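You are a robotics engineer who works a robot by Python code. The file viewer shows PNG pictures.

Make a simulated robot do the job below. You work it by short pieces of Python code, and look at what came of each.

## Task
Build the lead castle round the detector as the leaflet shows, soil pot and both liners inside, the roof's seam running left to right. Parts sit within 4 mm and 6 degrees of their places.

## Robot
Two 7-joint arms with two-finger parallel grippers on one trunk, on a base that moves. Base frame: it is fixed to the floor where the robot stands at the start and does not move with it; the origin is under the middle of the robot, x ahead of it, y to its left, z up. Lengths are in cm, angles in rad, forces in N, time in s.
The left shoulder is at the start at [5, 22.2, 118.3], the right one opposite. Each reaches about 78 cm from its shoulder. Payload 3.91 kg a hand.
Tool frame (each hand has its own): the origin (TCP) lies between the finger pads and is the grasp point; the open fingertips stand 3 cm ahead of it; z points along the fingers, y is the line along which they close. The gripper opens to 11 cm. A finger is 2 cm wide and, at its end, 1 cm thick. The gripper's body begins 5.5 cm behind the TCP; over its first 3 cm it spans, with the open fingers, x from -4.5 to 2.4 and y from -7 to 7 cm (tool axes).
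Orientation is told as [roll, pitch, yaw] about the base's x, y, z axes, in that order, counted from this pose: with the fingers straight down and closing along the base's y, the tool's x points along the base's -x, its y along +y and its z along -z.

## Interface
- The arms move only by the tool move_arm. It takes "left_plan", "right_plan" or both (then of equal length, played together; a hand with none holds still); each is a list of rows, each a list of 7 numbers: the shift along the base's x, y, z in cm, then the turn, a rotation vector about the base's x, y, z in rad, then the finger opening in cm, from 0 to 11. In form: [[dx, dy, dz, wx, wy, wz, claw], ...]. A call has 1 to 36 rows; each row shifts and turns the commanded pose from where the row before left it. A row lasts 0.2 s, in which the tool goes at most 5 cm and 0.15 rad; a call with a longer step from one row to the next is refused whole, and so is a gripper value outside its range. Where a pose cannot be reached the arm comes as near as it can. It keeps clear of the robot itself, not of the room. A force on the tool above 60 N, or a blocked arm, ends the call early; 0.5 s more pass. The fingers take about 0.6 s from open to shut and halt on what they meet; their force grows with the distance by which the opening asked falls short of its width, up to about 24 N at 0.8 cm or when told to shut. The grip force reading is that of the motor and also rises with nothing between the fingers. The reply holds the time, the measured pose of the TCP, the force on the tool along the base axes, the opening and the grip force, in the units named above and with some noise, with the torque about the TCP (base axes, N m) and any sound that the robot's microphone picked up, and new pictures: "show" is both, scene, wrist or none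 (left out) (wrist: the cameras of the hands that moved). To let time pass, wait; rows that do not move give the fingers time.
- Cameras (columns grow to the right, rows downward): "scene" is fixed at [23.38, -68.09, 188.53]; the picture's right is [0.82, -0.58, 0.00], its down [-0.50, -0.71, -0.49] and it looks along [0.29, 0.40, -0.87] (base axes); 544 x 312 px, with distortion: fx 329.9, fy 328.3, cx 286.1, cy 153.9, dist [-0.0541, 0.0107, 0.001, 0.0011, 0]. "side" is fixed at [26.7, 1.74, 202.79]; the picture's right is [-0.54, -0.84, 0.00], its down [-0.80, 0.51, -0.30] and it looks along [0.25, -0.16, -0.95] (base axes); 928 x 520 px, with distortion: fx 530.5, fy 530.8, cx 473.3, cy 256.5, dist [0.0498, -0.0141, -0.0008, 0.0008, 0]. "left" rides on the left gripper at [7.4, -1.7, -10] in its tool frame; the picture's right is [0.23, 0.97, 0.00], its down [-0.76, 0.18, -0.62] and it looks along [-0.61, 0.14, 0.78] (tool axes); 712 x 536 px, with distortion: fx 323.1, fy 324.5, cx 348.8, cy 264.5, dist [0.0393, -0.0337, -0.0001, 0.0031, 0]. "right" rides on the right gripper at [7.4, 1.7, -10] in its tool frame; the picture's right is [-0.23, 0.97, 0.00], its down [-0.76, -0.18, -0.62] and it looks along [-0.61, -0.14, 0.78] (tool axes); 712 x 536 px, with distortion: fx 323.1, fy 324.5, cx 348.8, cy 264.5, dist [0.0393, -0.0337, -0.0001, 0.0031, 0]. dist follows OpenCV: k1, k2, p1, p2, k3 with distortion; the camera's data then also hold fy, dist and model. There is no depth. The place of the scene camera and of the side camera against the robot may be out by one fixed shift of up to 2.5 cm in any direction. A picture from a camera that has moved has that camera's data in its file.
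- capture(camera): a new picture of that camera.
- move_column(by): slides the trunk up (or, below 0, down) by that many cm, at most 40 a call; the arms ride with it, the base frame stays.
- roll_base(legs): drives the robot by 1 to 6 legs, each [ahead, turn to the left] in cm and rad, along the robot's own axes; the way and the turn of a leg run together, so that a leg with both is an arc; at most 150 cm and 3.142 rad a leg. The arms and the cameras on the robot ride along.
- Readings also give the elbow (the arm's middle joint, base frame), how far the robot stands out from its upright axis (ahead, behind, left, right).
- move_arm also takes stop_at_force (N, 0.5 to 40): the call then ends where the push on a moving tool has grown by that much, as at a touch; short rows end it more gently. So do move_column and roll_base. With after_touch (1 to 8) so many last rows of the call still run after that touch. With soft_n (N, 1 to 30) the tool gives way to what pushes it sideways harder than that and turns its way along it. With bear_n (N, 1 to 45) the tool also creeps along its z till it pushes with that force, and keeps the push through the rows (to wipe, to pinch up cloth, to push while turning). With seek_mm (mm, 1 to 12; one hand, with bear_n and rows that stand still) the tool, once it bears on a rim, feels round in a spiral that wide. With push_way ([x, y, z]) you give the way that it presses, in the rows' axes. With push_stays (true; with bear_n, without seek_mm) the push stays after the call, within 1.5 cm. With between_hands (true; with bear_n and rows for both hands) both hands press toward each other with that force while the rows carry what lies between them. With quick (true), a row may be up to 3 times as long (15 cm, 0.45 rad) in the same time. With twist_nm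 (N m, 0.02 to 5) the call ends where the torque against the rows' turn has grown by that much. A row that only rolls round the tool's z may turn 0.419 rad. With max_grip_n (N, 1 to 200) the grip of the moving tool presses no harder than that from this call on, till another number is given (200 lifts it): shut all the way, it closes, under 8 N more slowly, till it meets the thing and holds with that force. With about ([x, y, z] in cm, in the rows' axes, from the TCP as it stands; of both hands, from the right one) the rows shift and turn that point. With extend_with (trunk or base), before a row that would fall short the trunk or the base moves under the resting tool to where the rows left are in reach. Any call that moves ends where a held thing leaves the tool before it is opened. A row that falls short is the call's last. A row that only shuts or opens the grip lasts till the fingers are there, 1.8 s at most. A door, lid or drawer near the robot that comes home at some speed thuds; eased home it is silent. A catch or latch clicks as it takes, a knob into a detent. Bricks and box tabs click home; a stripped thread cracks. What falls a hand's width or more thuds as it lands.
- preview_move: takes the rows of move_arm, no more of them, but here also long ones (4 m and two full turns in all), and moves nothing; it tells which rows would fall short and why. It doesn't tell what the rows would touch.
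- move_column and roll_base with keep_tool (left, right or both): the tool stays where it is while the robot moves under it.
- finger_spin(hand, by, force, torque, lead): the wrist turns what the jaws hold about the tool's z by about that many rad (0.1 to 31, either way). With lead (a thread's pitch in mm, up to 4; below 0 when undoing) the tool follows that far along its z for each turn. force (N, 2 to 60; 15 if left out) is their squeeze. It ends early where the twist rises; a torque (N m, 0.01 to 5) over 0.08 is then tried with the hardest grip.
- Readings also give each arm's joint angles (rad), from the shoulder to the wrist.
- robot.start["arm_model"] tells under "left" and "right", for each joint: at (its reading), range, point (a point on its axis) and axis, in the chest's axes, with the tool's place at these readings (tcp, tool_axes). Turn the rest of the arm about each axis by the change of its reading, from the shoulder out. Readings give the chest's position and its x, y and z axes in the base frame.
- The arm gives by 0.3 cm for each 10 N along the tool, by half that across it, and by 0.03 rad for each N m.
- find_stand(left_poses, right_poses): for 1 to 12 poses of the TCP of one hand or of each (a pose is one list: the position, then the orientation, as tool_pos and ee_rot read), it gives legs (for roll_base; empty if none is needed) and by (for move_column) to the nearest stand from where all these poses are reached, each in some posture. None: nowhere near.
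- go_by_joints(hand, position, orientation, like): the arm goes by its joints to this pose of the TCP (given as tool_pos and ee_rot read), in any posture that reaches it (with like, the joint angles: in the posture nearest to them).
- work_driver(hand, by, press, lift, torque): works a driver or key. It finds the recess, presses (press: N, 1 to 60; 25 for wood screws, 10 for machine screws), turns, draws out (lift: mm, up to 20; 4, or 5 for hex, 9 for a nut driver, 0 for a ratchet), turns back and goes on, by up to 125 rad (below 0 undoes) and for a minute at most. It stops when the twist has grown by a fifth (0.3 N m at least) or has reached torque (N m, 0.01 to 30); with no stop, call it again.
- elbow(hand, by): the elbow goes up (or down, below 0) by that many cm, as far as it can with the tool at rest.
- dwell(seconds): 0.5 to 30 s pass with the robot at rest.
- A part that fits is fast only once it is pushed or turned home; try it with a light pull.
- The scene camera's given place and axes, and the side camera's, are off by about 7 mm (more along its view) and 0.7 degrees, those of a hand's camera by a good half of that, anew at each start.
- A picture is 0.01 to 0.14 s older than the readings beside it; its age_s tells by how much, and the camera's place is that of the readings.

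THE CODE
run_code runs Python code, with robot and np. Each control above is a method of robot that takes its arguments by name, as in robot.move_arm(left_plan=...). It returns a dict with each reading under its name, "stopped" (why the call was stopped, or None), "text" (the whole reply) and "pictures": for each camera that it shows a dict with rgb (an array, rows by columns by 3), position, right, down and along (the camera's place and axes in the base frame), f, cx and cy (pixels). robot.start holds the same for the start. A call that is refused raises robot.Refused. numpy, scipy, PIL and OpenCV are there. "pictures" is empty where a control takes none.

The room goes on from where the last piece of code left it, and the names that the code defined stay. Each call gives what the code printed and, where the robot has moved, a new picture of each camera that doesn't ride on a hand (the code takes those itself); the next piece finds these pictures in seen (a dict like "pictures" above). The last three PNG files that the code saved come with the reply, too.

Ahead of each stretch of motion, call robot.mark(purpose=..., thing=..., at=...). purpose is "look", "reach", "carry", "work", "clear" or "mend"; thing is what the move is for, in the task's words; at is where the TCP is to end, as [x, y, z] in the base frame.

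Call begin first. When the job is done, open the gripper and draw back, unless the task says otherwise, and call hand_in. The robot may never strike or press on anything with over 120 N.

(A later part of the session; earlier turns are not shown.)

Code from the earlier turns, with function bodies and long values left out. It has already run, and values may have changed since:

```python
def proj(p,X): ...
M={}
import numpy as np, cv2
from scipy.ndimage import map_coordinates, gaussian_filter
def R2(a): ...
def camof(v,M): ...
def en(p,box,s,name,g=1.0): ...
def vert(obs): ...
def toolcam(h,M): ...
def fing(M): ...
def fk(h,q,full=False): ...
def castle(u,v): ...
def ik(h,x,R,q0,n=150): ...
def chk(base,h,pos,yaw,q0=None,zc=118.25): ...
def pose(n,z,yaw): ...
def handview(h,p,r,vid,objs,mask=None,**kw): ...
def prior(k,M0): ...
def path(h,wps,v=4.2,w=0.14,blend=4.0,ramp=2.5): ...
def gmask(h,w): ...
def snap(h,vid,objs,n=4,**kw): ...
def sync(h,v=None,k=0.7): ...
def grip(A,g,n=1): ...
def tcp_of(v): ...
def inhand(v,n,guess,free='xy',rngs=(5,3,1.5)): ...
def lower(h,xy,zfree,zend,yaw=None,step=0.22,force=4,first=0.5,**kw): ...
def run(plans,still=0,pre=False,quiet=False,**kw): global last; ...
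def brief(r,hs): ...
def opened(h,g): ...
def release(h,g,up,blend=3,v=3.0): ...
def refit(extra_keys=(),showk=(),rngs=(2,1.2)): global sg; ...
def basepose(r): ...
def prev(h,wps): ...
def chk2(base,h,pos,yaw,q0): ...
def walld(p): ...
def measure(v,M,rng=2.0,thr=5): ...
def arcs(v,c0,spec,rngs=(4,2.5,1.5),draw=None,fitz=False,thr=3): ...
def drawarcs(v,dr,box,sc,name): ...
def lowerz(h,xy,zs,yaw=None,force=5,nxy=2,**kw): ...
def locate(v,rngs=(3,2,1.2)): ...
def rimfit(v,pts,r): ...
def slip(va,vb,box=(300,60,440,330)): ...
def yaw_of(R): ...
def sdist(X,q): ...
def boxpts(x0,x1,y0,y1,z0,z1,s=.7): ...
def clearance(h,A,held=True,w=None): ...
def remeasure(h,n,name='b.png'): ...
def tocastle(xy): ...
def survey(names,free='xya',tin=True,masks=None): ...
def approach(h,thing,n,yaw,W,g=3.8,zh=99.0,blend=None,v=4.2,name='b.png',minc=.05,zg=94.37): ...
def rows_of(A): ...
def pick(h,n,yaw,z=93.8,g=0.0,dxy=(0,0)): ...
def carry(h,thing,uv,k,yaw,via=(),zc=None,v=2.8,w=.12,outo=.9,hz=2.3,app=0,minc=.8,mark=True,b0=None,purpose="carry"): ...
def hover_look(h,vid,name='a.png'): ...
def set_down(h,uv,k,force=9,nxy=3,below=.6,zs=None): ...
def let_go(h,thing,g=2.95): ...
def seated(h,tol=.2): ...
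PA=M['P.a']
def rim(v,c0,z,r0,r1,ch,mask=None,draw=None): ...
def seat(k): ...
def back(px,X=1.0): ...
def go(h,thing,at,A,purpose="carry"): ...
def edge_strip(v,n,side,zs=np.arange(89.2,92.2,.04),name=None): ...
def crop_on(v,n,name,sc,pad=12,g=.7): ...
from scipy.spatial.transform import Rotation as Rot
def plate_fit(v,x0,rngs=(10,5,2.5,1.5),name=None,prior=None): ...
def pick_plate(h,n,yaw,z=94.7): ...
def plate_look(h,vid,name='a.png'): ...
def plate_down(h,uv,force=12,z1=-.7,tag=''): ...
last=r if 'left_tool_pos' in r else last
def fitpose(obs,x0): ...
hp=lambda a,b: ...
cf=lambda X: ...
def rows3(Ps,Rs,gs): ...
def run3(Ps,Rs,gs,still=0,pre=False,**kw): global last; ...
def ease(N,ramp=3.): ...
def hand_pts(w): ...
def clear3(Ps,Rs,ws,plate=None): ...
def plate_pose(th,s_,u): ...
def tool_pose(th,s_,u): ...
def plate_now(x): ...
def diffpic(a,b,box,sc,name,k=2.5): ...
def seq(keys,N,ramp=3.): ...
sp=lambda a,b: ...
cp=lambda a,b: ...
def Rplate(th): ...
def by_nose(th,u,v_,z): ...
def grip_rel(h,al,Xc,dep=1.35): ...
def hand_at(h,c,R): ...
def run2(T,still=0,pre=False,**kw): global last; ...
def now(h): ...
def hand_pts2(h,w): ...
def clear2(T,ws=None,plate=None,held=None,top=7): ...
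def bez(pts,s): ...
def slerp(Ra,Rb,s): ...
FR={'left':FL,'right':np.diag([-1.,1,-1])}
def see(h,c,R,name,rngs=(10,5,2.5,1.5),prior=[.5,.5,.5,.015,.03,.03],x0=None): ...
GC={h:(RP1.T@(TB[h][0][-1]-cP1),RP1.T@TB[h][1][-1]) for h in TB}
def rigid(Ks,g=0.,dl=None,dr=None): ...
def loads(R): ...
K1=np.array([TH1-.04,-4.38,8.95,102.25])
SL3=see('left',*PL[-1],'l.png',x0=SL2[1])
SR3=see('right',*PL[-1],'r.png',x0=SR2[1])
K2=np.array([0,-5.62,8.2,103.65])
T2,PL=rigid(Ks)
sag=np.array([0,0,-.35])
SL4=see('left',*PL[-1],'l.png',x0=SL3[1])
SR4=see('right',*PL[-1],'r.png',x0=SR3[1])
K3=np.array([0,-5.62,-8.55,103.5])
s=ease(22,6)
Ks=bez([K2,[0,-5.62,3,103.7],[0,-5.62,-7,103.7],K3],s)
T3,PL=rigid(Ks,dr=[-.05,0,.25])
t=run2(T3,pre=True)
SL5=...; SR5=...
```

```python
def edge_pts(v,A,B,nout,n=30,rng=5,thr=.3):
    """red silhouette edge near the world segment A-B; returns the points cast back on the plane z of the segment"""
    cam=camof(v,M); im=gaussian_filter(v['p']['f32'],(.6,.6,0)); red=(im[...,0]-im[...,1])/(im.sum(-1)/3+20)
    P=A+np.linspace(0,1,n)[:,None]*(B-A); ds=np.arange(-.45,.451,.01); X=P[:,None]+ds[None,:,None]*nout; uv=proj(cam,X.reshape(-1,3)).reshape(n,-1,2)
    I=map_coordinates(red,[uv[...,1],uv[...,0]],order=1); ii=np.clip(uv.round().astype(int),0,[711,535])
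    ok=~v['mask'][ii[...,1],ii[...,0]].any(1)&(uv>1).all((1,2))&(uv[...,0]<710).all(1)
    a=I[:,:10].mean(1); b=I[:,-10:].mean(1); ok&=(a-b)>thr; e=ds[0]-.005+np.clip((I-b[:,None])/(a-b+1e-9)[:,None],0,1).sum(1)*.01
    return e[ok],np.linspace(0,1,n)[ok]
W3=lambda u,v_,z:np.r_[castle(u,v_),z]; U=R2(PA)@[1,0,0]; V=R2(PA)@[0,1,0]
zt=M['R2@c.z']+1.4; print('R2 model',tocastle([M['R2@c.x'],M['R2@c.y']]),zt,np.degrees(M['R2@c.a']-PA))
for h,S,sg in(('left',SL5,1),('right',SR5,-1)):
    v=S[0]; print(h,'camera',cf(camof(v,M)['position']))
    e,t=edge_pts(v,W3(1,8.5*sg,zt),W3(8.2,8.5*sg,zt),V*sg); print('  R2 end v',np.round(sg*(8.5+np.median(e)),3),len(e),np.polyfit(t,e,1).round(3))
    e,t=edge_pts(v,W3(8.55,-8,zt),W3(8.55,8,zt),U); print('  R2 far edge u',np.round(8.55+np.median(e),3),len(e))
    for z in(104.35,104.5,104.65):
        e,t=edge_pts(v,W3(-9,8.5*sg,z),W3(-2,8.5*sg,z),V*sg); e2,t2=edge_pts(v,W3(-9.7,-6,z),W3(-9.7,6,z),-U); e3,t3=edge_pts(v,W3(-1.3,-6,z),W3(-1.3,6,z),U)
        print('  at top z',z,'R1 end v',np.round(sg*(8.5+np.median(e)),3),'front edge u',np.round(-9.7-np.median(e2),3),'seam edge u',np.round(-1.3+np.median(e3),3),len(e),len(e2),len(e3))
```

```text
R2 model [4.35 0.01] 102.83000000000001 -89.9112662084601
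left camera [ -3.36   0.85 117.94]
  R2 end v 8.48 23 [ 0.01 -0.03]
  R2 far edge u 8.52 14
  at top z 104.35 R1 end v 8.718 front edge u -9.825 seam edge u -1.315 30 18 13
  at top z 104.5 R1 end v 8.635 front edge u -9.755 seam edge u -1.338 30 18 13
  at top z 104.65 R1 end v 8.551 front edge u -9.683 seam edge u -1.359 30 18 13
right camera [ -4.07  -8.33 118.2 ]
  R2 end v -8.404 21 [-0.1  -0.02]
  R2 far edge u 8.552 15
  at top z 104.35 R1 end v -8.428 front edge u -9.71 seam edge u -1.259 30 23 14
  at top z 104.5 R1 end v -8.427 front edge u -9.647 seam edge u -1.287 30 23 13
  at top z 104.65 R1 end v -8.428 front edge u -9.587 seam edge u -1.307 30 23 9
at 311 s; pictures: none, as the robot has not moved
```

```python
def edge_pts(v,A,B,nout,n=30,thr=30,w=.35):
    cam=camof(v,M); im=gaussian_filter(v['p']['f32'],(.5,.5,0)); red=im[...,0]-im[...,1]
    P=A+np.linspace(0,1,n)[:,None]*(B-A); ds=np.arange(-w,w+.001,.01); X=P[:,None]+ds[None,:,None]*nout; uv=proj(cam,X.reshape(-1,3)).reshape(n,-1,2)
    I=map_coordinates(red,[uv[...,1],uv[...,0]],order=1); ii=np.clip(uv.round().astype(int),0,[711,535])
    ok=~v['mask'][ii[...,1],ii[...,0]].any(1)&(uv>1).all((1,2))&(uv[...,0]<710).all(1)
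    a=I[:,:10].mean(1); b=I[:,-10:].mean(1); ok&=(a-b)>thr; e=ds[0]-.005+np.clip((I-b[:,None])/(a-b+1e-9)[:,None],-.1,1.1).sum(1)*.01
    return e[ok],np.linspace(0,1,n)[ok]
for h,S,sg in(('left',SL5,1),('right',SR5,-1)):
    v=S[0]; print(h)
    e,t=edge_pts(v,W3(1,8.47*sg,zt),W3(8.2,8.47*sg,zt),V*sg); print('  R2 end v',np.round(sg*(8.47+np.median(e)),3),len(e),np.polyfit(t,e,1).round(3))
    e,t=edge_pts(v,W3(8.55,-8,zt),W3(8.55,8,zt),U); print('  R2 far edge u',np.round(8.55+np.median(e),3),len(e),np.polyfit(t,e,1).round(3))
    for z in(104.35,104.5,104.65):
        e,t=edge_pts(v,W3(-9,8.5*sg+.07,z),W3(-2,8.5*sg+.07,z),V*sg); e2,t2=edge_pts(v,W3(-9.7,-8,z),W3(-9.7,8,z),-U); e3,t3=edge_pts(v,W3(-1.3,-8,z),W3(-1.3,8,z),U,w=.25)
        p2=np.polyfit(t2*16-8,-9.7-e2,1); p3=np.polyfit(t3*16-8,-1.3+e3,1)
        print('  at top z',z,'R1 end v',np.round(sg*(8.5+np.median(e))+.07,3),'front',p2.round(3),'seam',p3.round(3),'width mid',(p3-p2)[1].round(3),'at end',np.polyval(p3-p2,8.5*sg).round(3),len(e),len(e2),len(e3))
```

```text
left
  R2 end v 8.486 23 [0.02 0.01]
  R2 far edge u 8.526 15 [-0.16  0.11]
  at top z 104.35 R1 end v 8.731 front [-0.01 -9.82] seam [ 0.   -1.32] width mid 8.507 at end 8.588 30 14 10
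  at top z 104.5 R1 end v 8.649 front [-0.01 -9.75] seam [ 0.   -1.34] width mid 8.41 at end 8.495 30 13 10
  at top z 104.65 R1 end v 8.561 front [-0.01 -9.68] seam [ 0.   -1.36] width mid 8.315 at end 8.398 30 13 10
right
  R2 end v -8.403 21 [-0.07 -0.01]
  R2 far edge u 8.545 16 [-0.14  0.03]
  at top z 104.35 R1 end v -8.407 front [-0.   -9.73] seam [ 0.   -1.28] width mid 8.446 at end 8.418 30 17 13
  at top z 104.5 R1 end v -8.406 front [-0.   -9.67] seam [ 0.   -1.32] width mid 8.352 at end 8.324 30 17 13
  at top z 104.65 R1 end v -8.405 front [-0.   -9.61] seam [-0.   -1.35] width mid 8.262 at end 8.243 30 17 11
at 311 s; pictures: none, as the robot has not moved
```

```python
K4=K3+[0,-.15,-.07,-1.35]; s=ease(7,3)
Ks=bez([K3,K3+[0,-.15,-.07,-.3],K4],s)
T4,PL=rigid(Ks,dr=[-.04,0,.08])
robot.mark(purpose="carry",thing="front roof plate",at=[float(a) for a in T4['left'][0][-1]])
r=run2(T4,still=2,stop_at_force=12); GC['right']=(GC['right'][0]+[-.04,0,.08],GC['right'][1]); loads(PL[-1][1])
SL6=see('left',*PL[-1],'l.png',x0=SL4[1]); SR6=see('right',*PL[-1],'r.png',x0=SR4[1]); print('planned centre',cf(PL[-1][0]))
```

```text
stopped: None t 313.4 []
  left pos [ -5.7    6.6  105.04] err [ 0.07 -0.11  0.11] rot err [-0.19  0.77  0.08] F [-0.8 -3.8 -5.2] T [-0.22 -0.   -0.06] w 8.4 elb [53.9, 24.41, 120.74]
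  right pos [ -5.67  -8.01 105.05] err [ 0.15  0.1  -0.04] rot err [-0.12 -0.64  0.21] F [  1.6   2.9 -10.4] T [-0.24  0.   -0.12] w 8.37 elb [28.52, -52.24, 113.55]
   left F in plate [ 3.8 -0.8 -5.2] |F| 6.5 T in plate [ 0.   -0.22 -0.06] grip 24.4 8.4
   right F in plate [ -2.9   1.6 -10.4] |F| 10.9 T in plate [-0.   -0.24 -0.12] grip 23.7 8.37
plate in tool [6.3  0.02 2.94] deg [  1.05 -11.39   0.43] ± [0.03 0.01 0.02] [0.34 0.36 0.17] n [23, 17, 0, 25] res 0.12
   left sees centre [ -5.74  -0.03 103.4 ] pitch -0.7 roll 0.78 yaw -0.59 finger corner in plate [-7.14 -0.05 -1.5 ]
plate in tool [5.14 0.04 6.51] deg [  0.08 -39.79   0.52] ± [0.02 0.02 0.03] [0.85 0.6  0.35] n [18, 29, 0, 25] res 0.31
   right sees centre [ -5.68   0.08 103.26] pitch 0.3 roll -0.37 yaw -0.68 finger corner in plate [ 6.96  0.02 -1.23]
planned centre [ -5.77  -0.12 103.15]
at 313 s; pictures: scene, side, l.png, r.png
```

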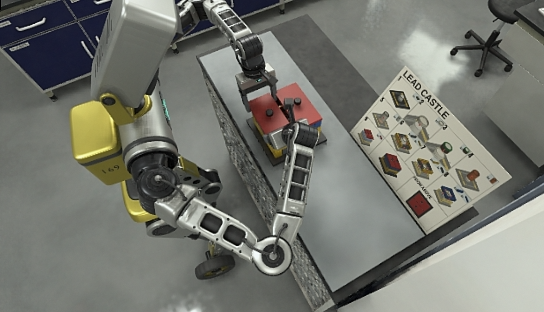

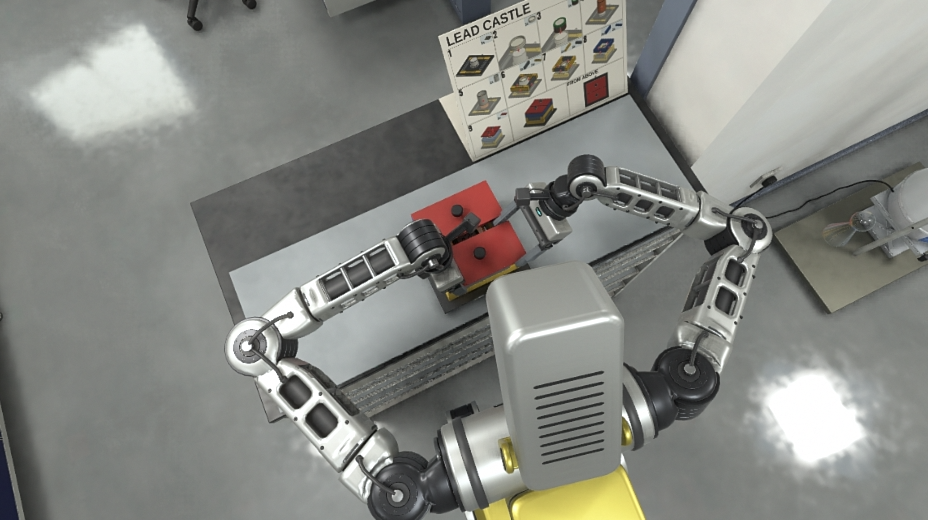

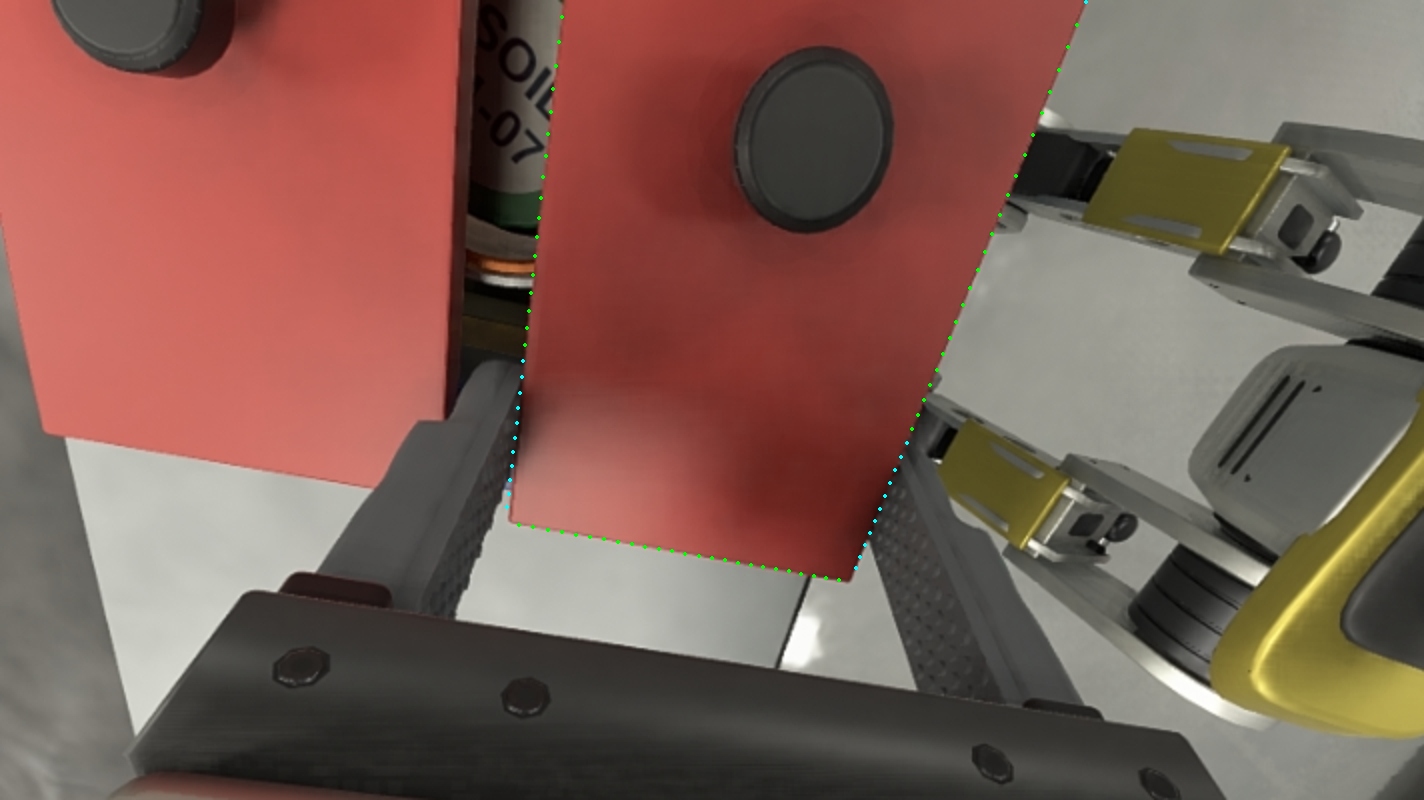

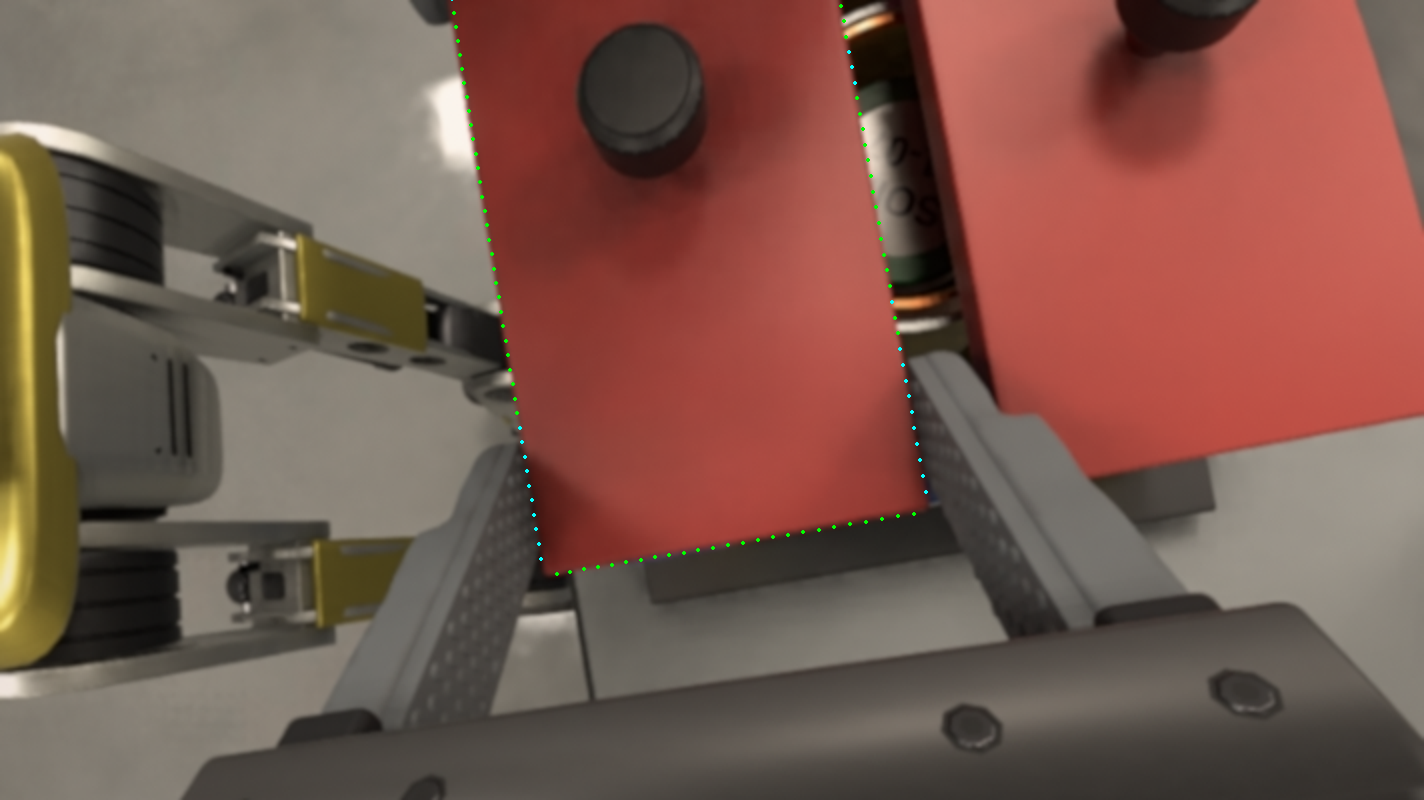

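```python
Rtip=Rplate(0)@Rot.from_euler('x',-np.radians(4.8)).as_matrix(); ctip=W3(-5.6,0,103.27)
print('tipped: seam edge top',cf(ctip+Rtip@[0,4.2,0]),'front edge top',cf(ctip+Rtip@[0,-4.2,0]))
N=14; s=ease(N,3)
pL,RL0=T4['left'][0][-1],T4['left'][1][-1]; pR,RR0=T4['right'][0][-1],T4['right'][1][-1]
RK=Rplate(0)@FR['left']
PLh=bez([pL,pL-RL0[:,2]*4.2,W3(-5.7,4,108.6),W3(-5.5,0,107.7)],s); gl=np.interp(s,[0,.42,.9,1],[9,9,4.8,4.8])
PRh=bez([pR,pR-RR0[:,2]*8,W3(-7,-17,116),W3(-11,-22,118)],s)
T5={'left':(np.vstack([[pL]*2,PLh]),[RL0]*2+slerp(RL0,RK,np.clip((s-.15)/.8,0,1)),np.r_[0,9,gl]),
    'right':(np.vstack([[pR]*2,PRh]),[RR0]*(N+3),np.r_[0,9,np.full(N+1,9.)])}
Tc={h:(T5[h][0][3:]+(now(h)[0]-T4[h][0][-1]),T5[h][1][3:],T5[h][2][3:]) for h in T5}
clear2(Tc,plate=(ctip,Rtip),top=10)
for i in range(N+3): print(cf(T5['left'][0][i]),T5['left'][2][i].round(1),cf(T5['right'][0][i]))
t=run2(T5,pre=True)
```

```text
tipped: seam edge top [ -1.41   0.   102.92] front edge top [ -9.79  -0.   103.62]
clearance [('lfing', 'R1', 0.22, 0), ('rfing', 'R1', 0.24, 0), ('rfing', 'R2@c', 0.3, 0), ('lfing', 'R2@c', 0.3, 1), ('lfing', 'B2@c', 0.42, 0), ('rfing', 'B4@c', 0.76, 0), ('lfing', 'knob', 1.1, 13), ('lfing', 'B3@c', 1.79, 0), ('rfing', 'B3@c', 1.87, 0), ('lfing', 'tin@c', 2.43, 0)]
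[ -5.77   6.72 104.93] 0.0 [ -5.82  -8.11 105.09]
[ -5.77   6.72 104.93] 9.0 [ -5.82  -8.11 105.09]
[ -5.77   6.72 104.93] 9.0 [ -5.82  -8.11 105.09]
[ -5.77   6.76 105.21] 9.0 [ -5.82  -8.47 105.51]
[ -5.77   6.81 105.78] 9.0 [ -5.84  -9.24 106.44]
[ -5.76   6.77 106.54] 9.0 [ -5.91 -10.42 107.84]
[ -5.76   6.57 107.18] 9.0 [ -6.05 -11.63 109.27]
[ -5.75   6.22 107.66] 9.0 [ -6.26 -12.81 110.63]
[ -5.73   5.73 107.99] 9.0 [ -6.54 -13.97 111.91]
[ -5.71   5.13 108.2 ] 8.3 [ -6.91 -15.11 113.09]
[ -5.69   4.42 108.3 ] 7.5 [ -7.37 -16.25 114.19]
[ -5.66   3.63 108.3 ] 6.8 [ -7.92 -17.4  115.19]
[ -5.62   2.75 108.22] 6.0 [ -8.57 -18.56 116.09]
[ -5.58   1.81 108.07] 5.3 [ -9.34 -19.75 116.87]
[ -5.54   0.89 107.89] 4.8 [-10.15 -20.9  117.51]
[ -5.51   0.27 107.76] 4.8 [-10.73 -21.66 117.86]
[ -5.5  -0.  107.7] 4.8 [-11. -22. 118.]
16 rows: every row is in reach
at 313 s; pictures: scene, side
```

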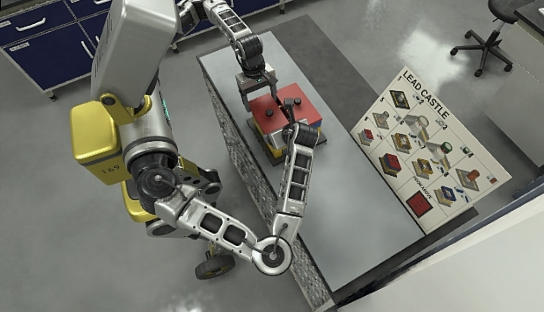

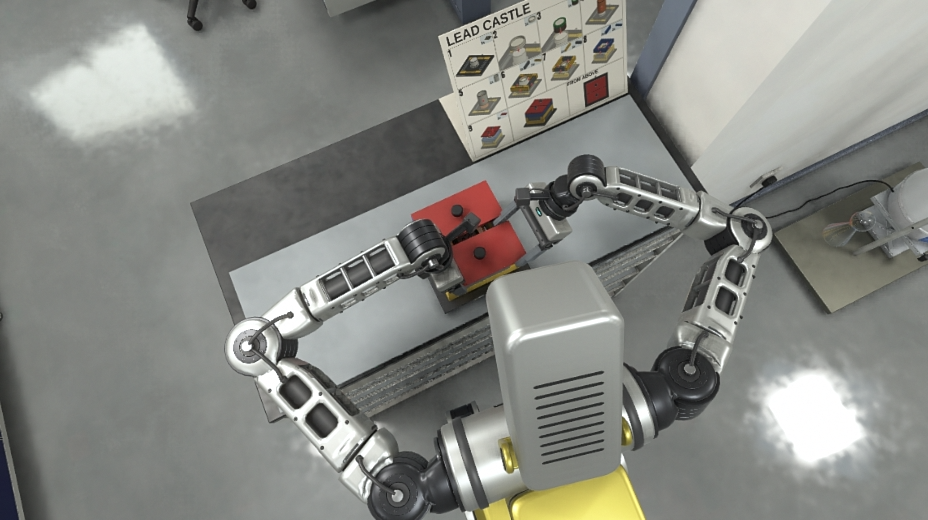

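```python
robot.mark(purpose="clear",thing="front roof plate",at=[float(a) for a in pL])
T5a={h:(T5[h][0][:3],T5[h][1][:3],np.array([0,8.95,8.95])) for h in T5}
r=run2(T5a); loads(Rplate(0))
SL7=see('left',ctip,Rtip,'l.png',prior=[.5,.5,.5,.08,.03,.03]); SR7=see('right',ctip,Rtip,'r.png',prior=[.5,.5,.5,.08,.03,.03])
```

```text
stopped: None t 315.1 []
  left pos [ -5.82   6.68 105.18] err [-0.05 -0.03  0.25] rot err [-0.31  0.66  0.13] F [-0.  -0.6 -2.5] T [-0.04 -0.01 -0.04] w 8.99 elb [53.48, 24.28, 120.34]
  right pos [ -5.87  -8.16 105.02] err [-0.05 -0.04 -0.07] rot err [-0.14 -0.01  0.03] F [-0.3  0.8 -2.3] T [-0.02  0.02  0.  ] w 8.98 elb [28.54, -52.74, 113.18]
   left F in plate [ 0.6 -0.  -2.5] |F| 2.6 T in plate [ 0.01 -0.04 -0.04] grip 0.0 8.99
   right F in plate [-0.8 -0.3 -2.3] |F| 2.5 T in plate [-0.02 -0.02  0.  ] grip 0.0 8.98
plate in tool [ 6.27 -0.21  3.09] deg [ -4.91 -10.91  -0.12] ± [0.03 0.01 0.02] [0.34 0.37 0.16] n [25, 16, 0, 25] res 0.12
   left sees centre [ -5.58  -0.06 103.22] pitch -0.2 roll -5.24 yaw -0.61 finger corner in plate [-7.15 -0.14 -1.3 ]
plate in tool [5.02 0.28 6.69] deg [  5.92 -40.68   2.46] ± [0.02 0.09 0.02] [3.75 0.43 1.35] n [22, 31, 0, 25] res 0.27
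   right sees centre [ -5.6   -0.06 103.1 ] pitch 0.7 roll -6.13 yaw -0.49 finger corner in plate [ 6.97 -0.13 -1.15]
at 315 s; pictures: scene, side, l.png, r.png
```

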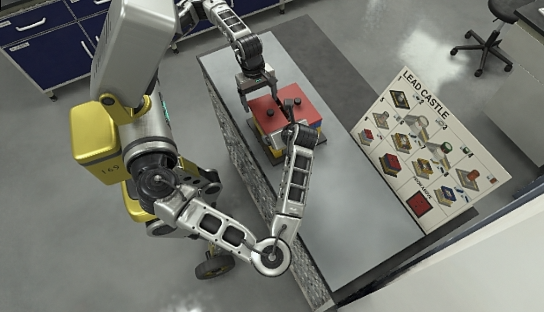

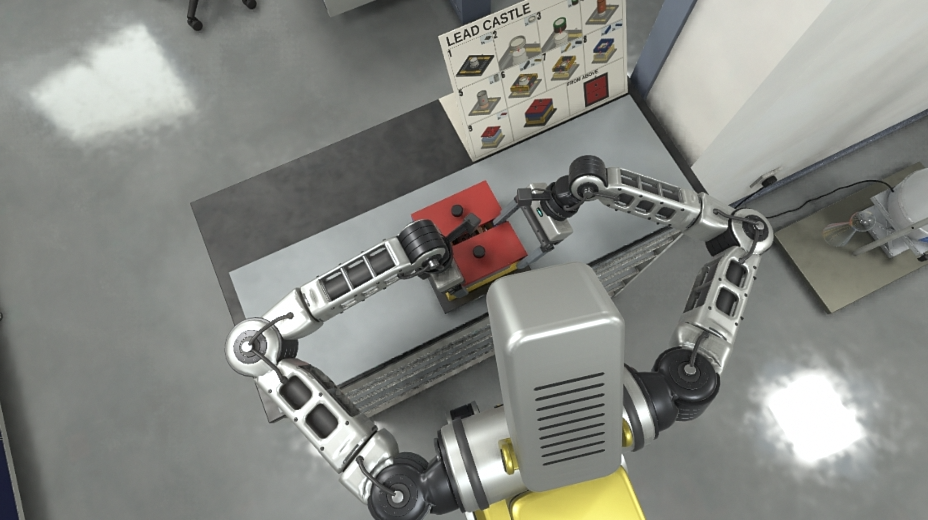

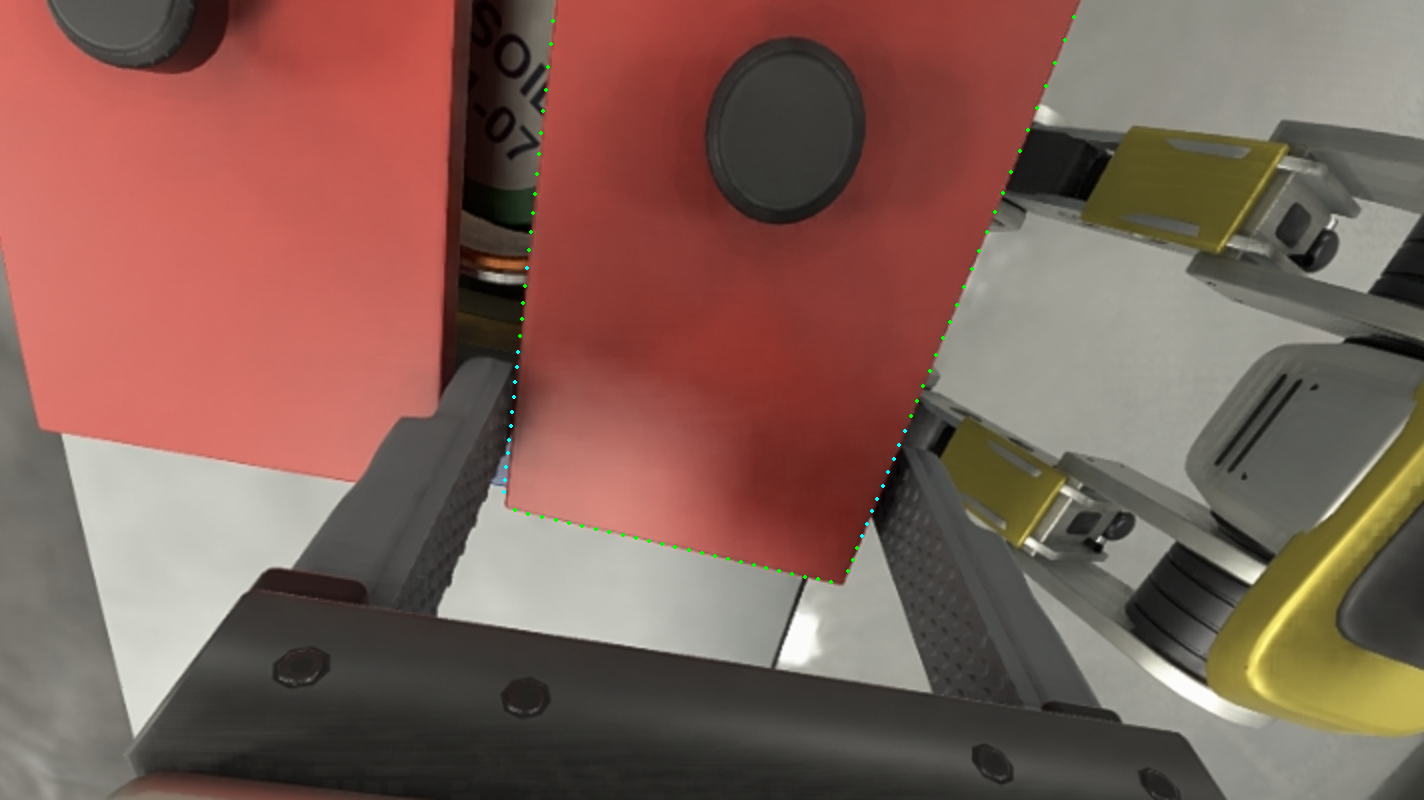

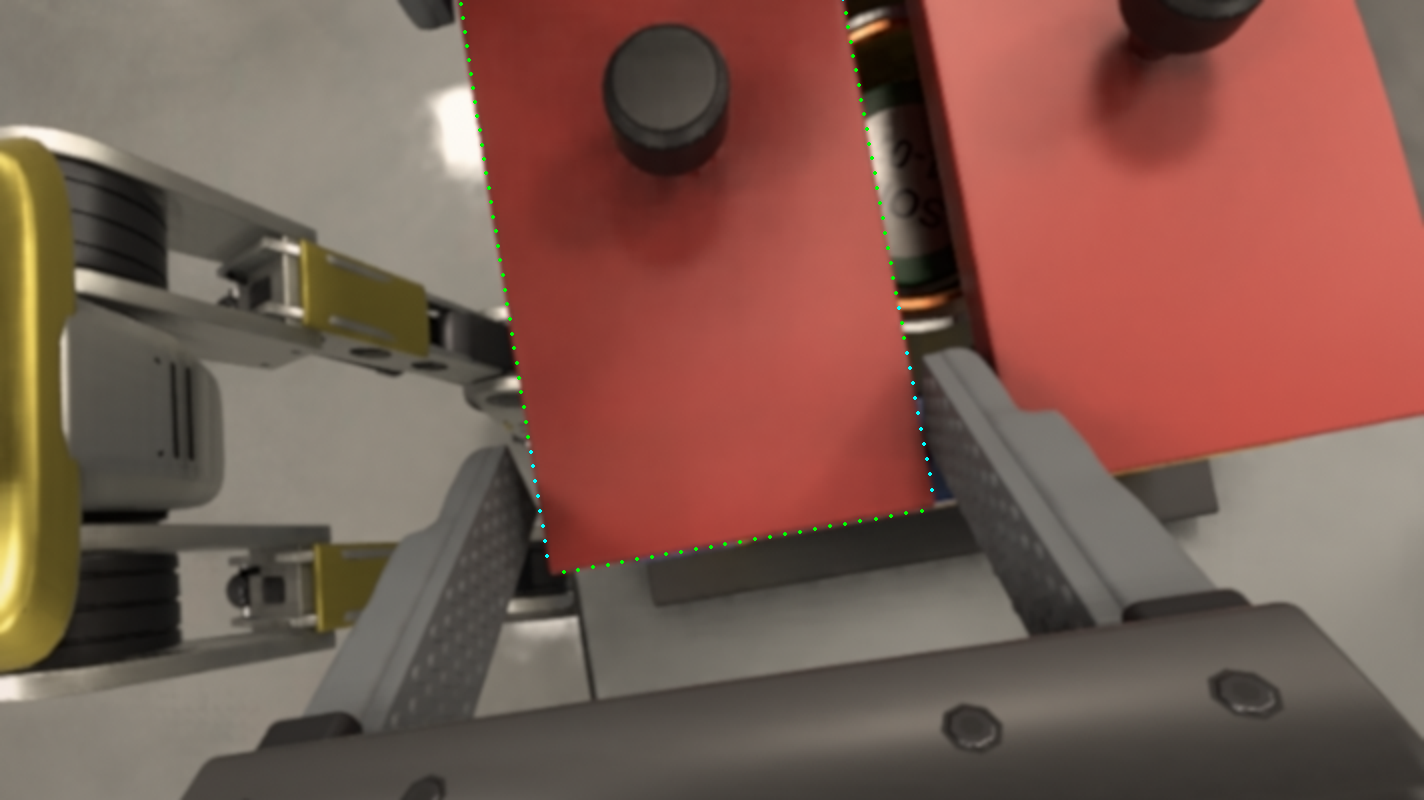

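```python
q=robot.capture(camera='left'); FF=[q.get(h+'_ft_force',last[h+'_ft_force']) for h in('left','right')]; print(FF,last['left_ft_force'],last['right_ft_force'])
if max(np.linalg.norm(f) for f in FF)<1.8:
    T5b={h:(T5[h][0][2:],T5[h][1][2:],np.minimum(T5[h][2][2:],8.95)) for h in T5}
    robot.mark(purpose="reach",thing="front roof plate's knob",at=[float(a) for a in T5b['left'][0][-1]])
    r=run2(T5b)
    SL8=see('left',ctip,Rtip,'l.png',prior=[.5,.5,.5,.08,.03,.03])
    print(last['text'])
```

```text
[[-0.4, 0.4, 0.5], [0.6, -0.6, -1.0]] [-0.4, 0.4, 0.5] [0.6, -0.6, -1.0]
stopped: None t 318.3 []
  left pos [ -5.46  -0.19 107.7 ] err [ 0.04 -0.19  0.  ] rot err [-0.    0.34  0.02] F [-0.1 -0.7 -0.3] T [-0.05 -0.04  0.02] w 4.79 elb [54.01, 14.04, 123.83]
  right pos [-11.07 -22.05 117.96] err [-0.07 -0.05 -0.04] rot err [-0.14 -0.01  0.03] F [ 0.8 -0.5  0.1] T [0.   0.   0.01] w 8.98 elb [19.57, -55.89, 118.34]
plate in tool [-0.21  0.02  4.46] deg [-4.54  0.23  0.02] ± [0.01 0.08 0.08] [4.17 0.33 0.12] n [28, 21, 11, 0] res 0.19
   left sees centre [ -5.58   0.02 103.24] pitch 0.6 roll -4.8 yaw -0.27 finger corner in plate [-0.78 -0.09  1.46]
t: 318.3
left_tool_pos: [52.79, -14.63, 107.7]
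left_ee_rot: [0.0, 0.006, 1.459]
left_ft_force: [-0.2, -0.7, -0.3]
left_torque: [-0.05, -0.03, 0.02]
left_grip_width: 4.79
left_grasp_force: 0.0
left_joint angles: [1.744, 0.204, -1.501, 1.649, -1.391, 1.655, 0.003]
left_elbow: [54.01, 14.04, 123.83]
right_tool_pos: [44.79, -35.73, 117.96]
right_ee_rot: [0.002, 0.698, -1.683]
right_ft_force: [0.7, -0.6, 0.1]
right_torque: [0.0, 0.0, 0.01]
right_grip_width: 8.98
right_grasp_force: 0.1
right_joint angles: [1.431, 1.23, -0.916, 1.857, -0.867, 1.665, -0.859]
right_elbow: [19.57, -55.89, 118.34]
left joints allow a turn about the tool's z of: [2.967, -3.665]
right joints allow a turn about the tool's z of: [4.014, -2.269]
trunk travel left (down, up): [-42.7, 5.5]
robot x, y, heading: [14.66, -3.85, -0.229]
stands out: [45.1, 29.3, 31.5, 56.5]
chest position: [14.96, -3.75, 118.62]
chest axes: [[0.9741, -0.226, -0.0001], [0.226, 0.9741, -0.0001], [0.0001, 0.0001, 1.0]]
stops so far: 1
at 318 s; pictures: scene, side, l.png
```

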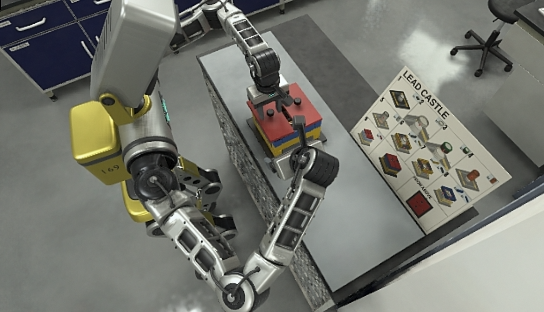

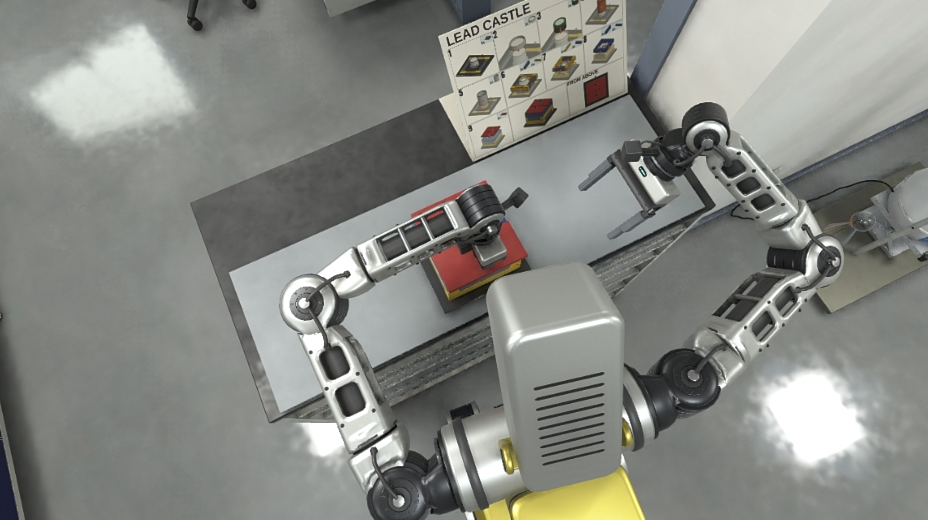

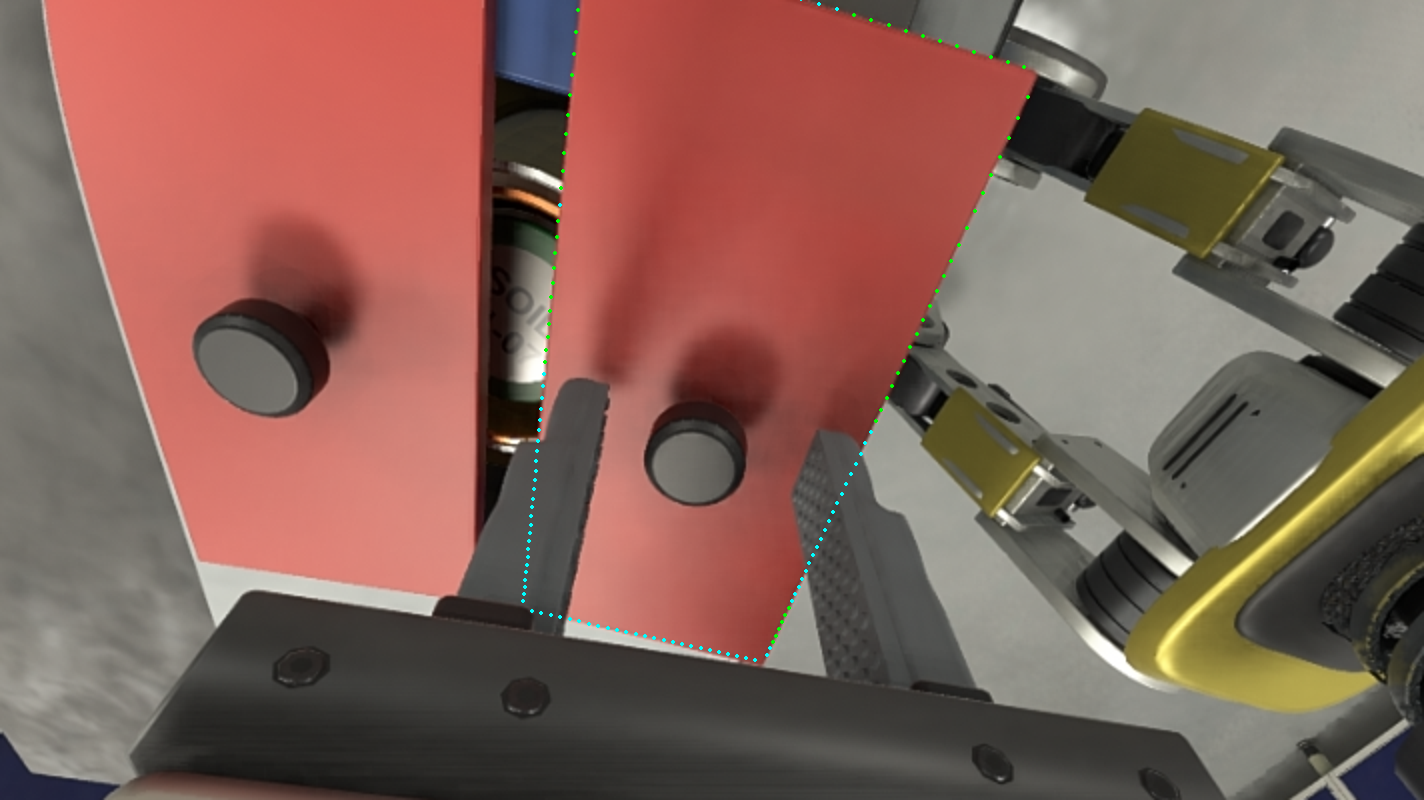

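```python
p0=T5b['left'][0][-1]; pk=W3(-5.45,.1,106.8)
Ps=np.array([p0,p0+.35*(pk-p0),p0+.85*(pk-p0),pk,pk,pk,pk+[0,0,.12],pk+[0,0,.28],pk+[0,0,.4]]); gs=[4.8,4.4,3.9,3.6,0,0,0,0,0]
robot.mark(purpose="reach",thing="front roof plate's knob",at=[float(a) for a in pk])
r=run2({'left':(Ps[:6],[RK]*6,gs[:6])})
print('inst F',(R2(-PA)@r['left_ft_force']).round(1))
if 1.8<r['left_grip_width']<3:
    robot.mark(purpose="work",thing="front roof plate",at=[float(a) for a in Ps[-1]])
    r=run2({'left':(Ps[5:],[RK]*4,gs[5:])},still=2); pk1=Ps[-1]
SL9=see('left',ctip,Rtip,'l.png',prior=[.5,.5,.5,.08,.03,.03])
```

```text
stopped: None t 319.8 []
  left pos [ -5.42   0.   106.83] err [ 0.03 -0.1   0.03] rot err [-0.    0.34  0.19] F [ 1.2  1.5 -0.2] T [0.07 0.07 0.  ] w 2.44 elb [54.18, 14.5, 123.13]
inst F [1.3 1.7 0.1]
stopped: None t 320.9 []
  left pos [ -5.41   0.   106.83] err [ 0.04 -0.1  -0.37] rot err [-0.46  0.29  0.25] F [ -0.1   0.2 -10.2] T [ 0.03  0.09 -0.01] w 2.44 elb [54.18, 14.5, 123.13]
plate in tool [0.05 0.17 3.59] deg [-5.32  0.09  0.17] ± [0.01 0.08 0.08] [4.1  0.29 0.09] n [27, 32, 8, 0] res 0.22
   left sees centre [ -5.65  -0.03 103.23] pitch 0.4 roll -5.79 yaw -0.37 finger corner in plate [-1.05  0.11  0.6 ]
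at 321 s; pictures: scene, side, l.png
```

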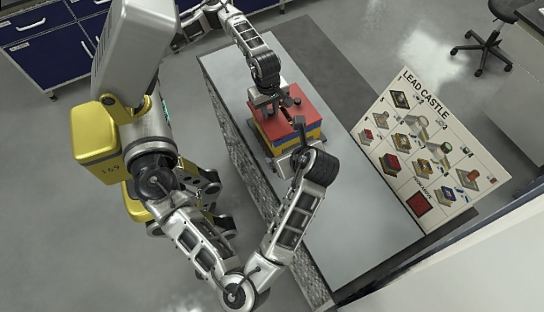

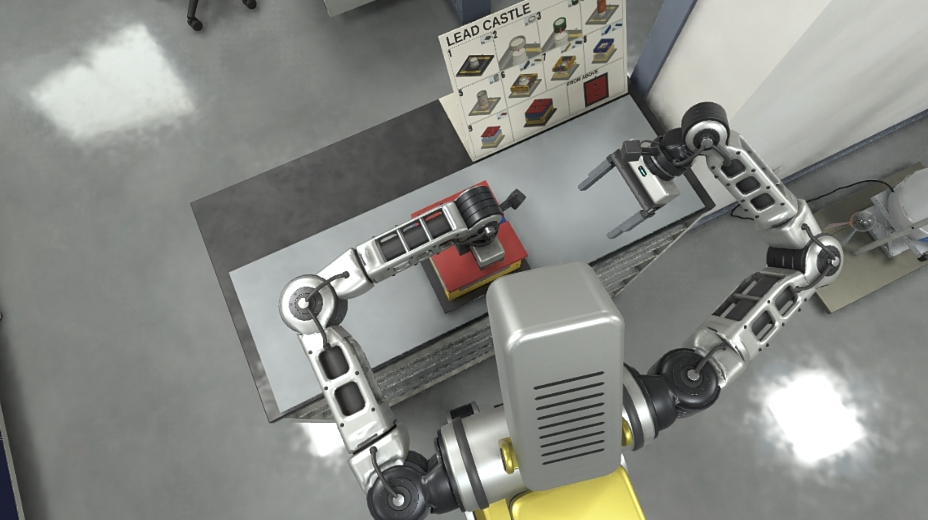

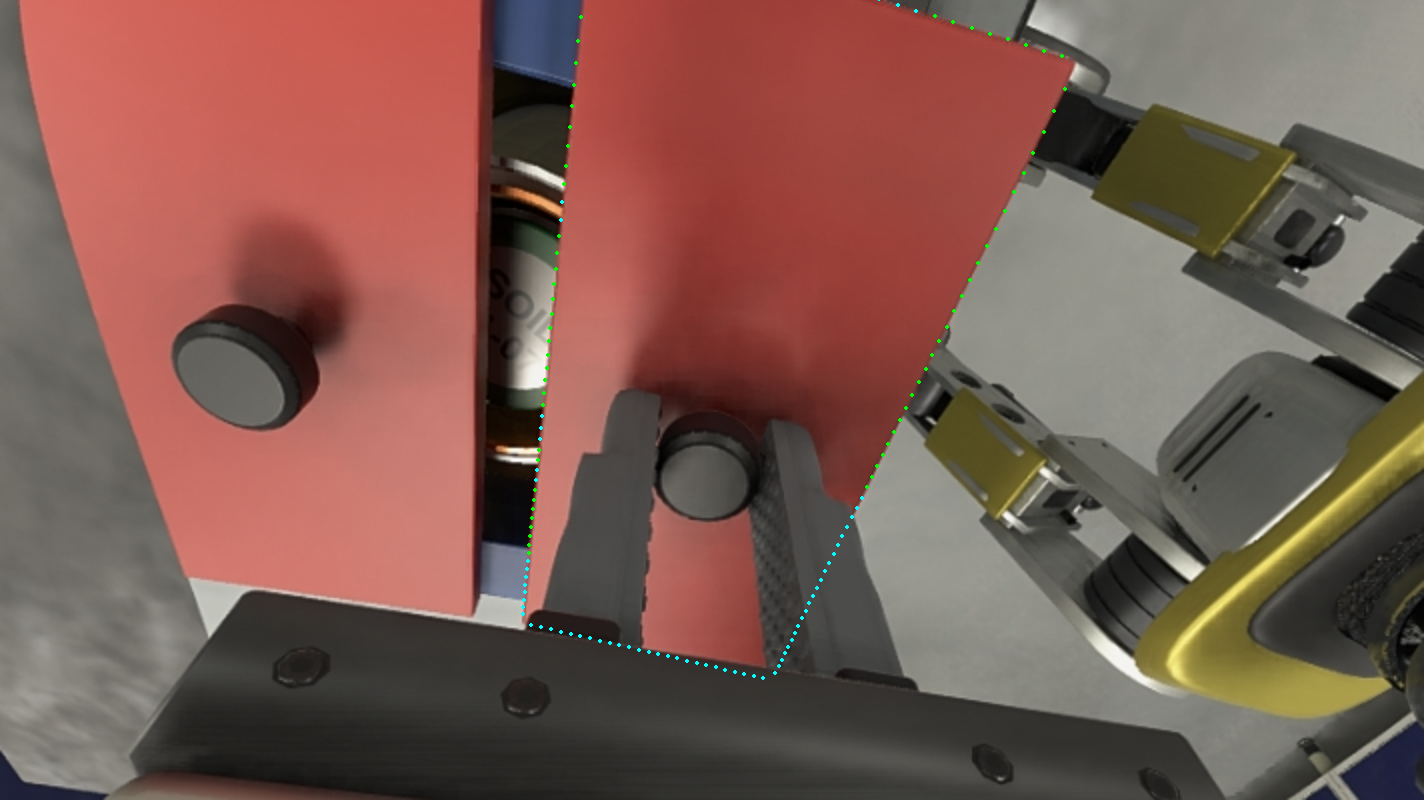

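```python
s=ease(7,2); pk2=pk1+U*1.3+V*(-.03)+[0,0,-.08]
robot.mark(purpose="work",thing="front roof plate",at=[float(a) for a in pk2])
r=run2({'left':(pk1+s[:,None]*(pk2-pk1),[RK]*len(s),[0]*len(s))},still=2,stop_at_force=14)
cS=W3(-4.27,0,102.9); SL10=see('left',cS,Rplate(0)@Rot.from_euler('x',-np.radians(2)).as_matrix(),'l.png',prior=[.5,.5,.5,.08,.03,.03])
```

```text
stopped: None t 322.9 []
  left pos [ -4.16  -0.05 106.62] err [-0.01 -0.12 -0.5 ] rot err [-0.29  0.23  0.13] F [ -1.1   1.2 -15.8] T [0.01 0.04 0.05] w 2.37 elb [54.3, 14.14, 123.46]
plate in tool [ 0.05 -0.09  3.75] deg [-1.07 -0.31  0.12] ± [0.03 0.25 0.49] [4.39 0.89 0.37] n [28, 0, 8, 0] res 0.07
   left sees centre [ -4.07  -0.07 102.82] pitch -0.0 roll -1.37 yaw -0.35 finger corner in plate [-1.05 -0.1   0.75]
at 323 s; pictures: scene, side, l.png
```

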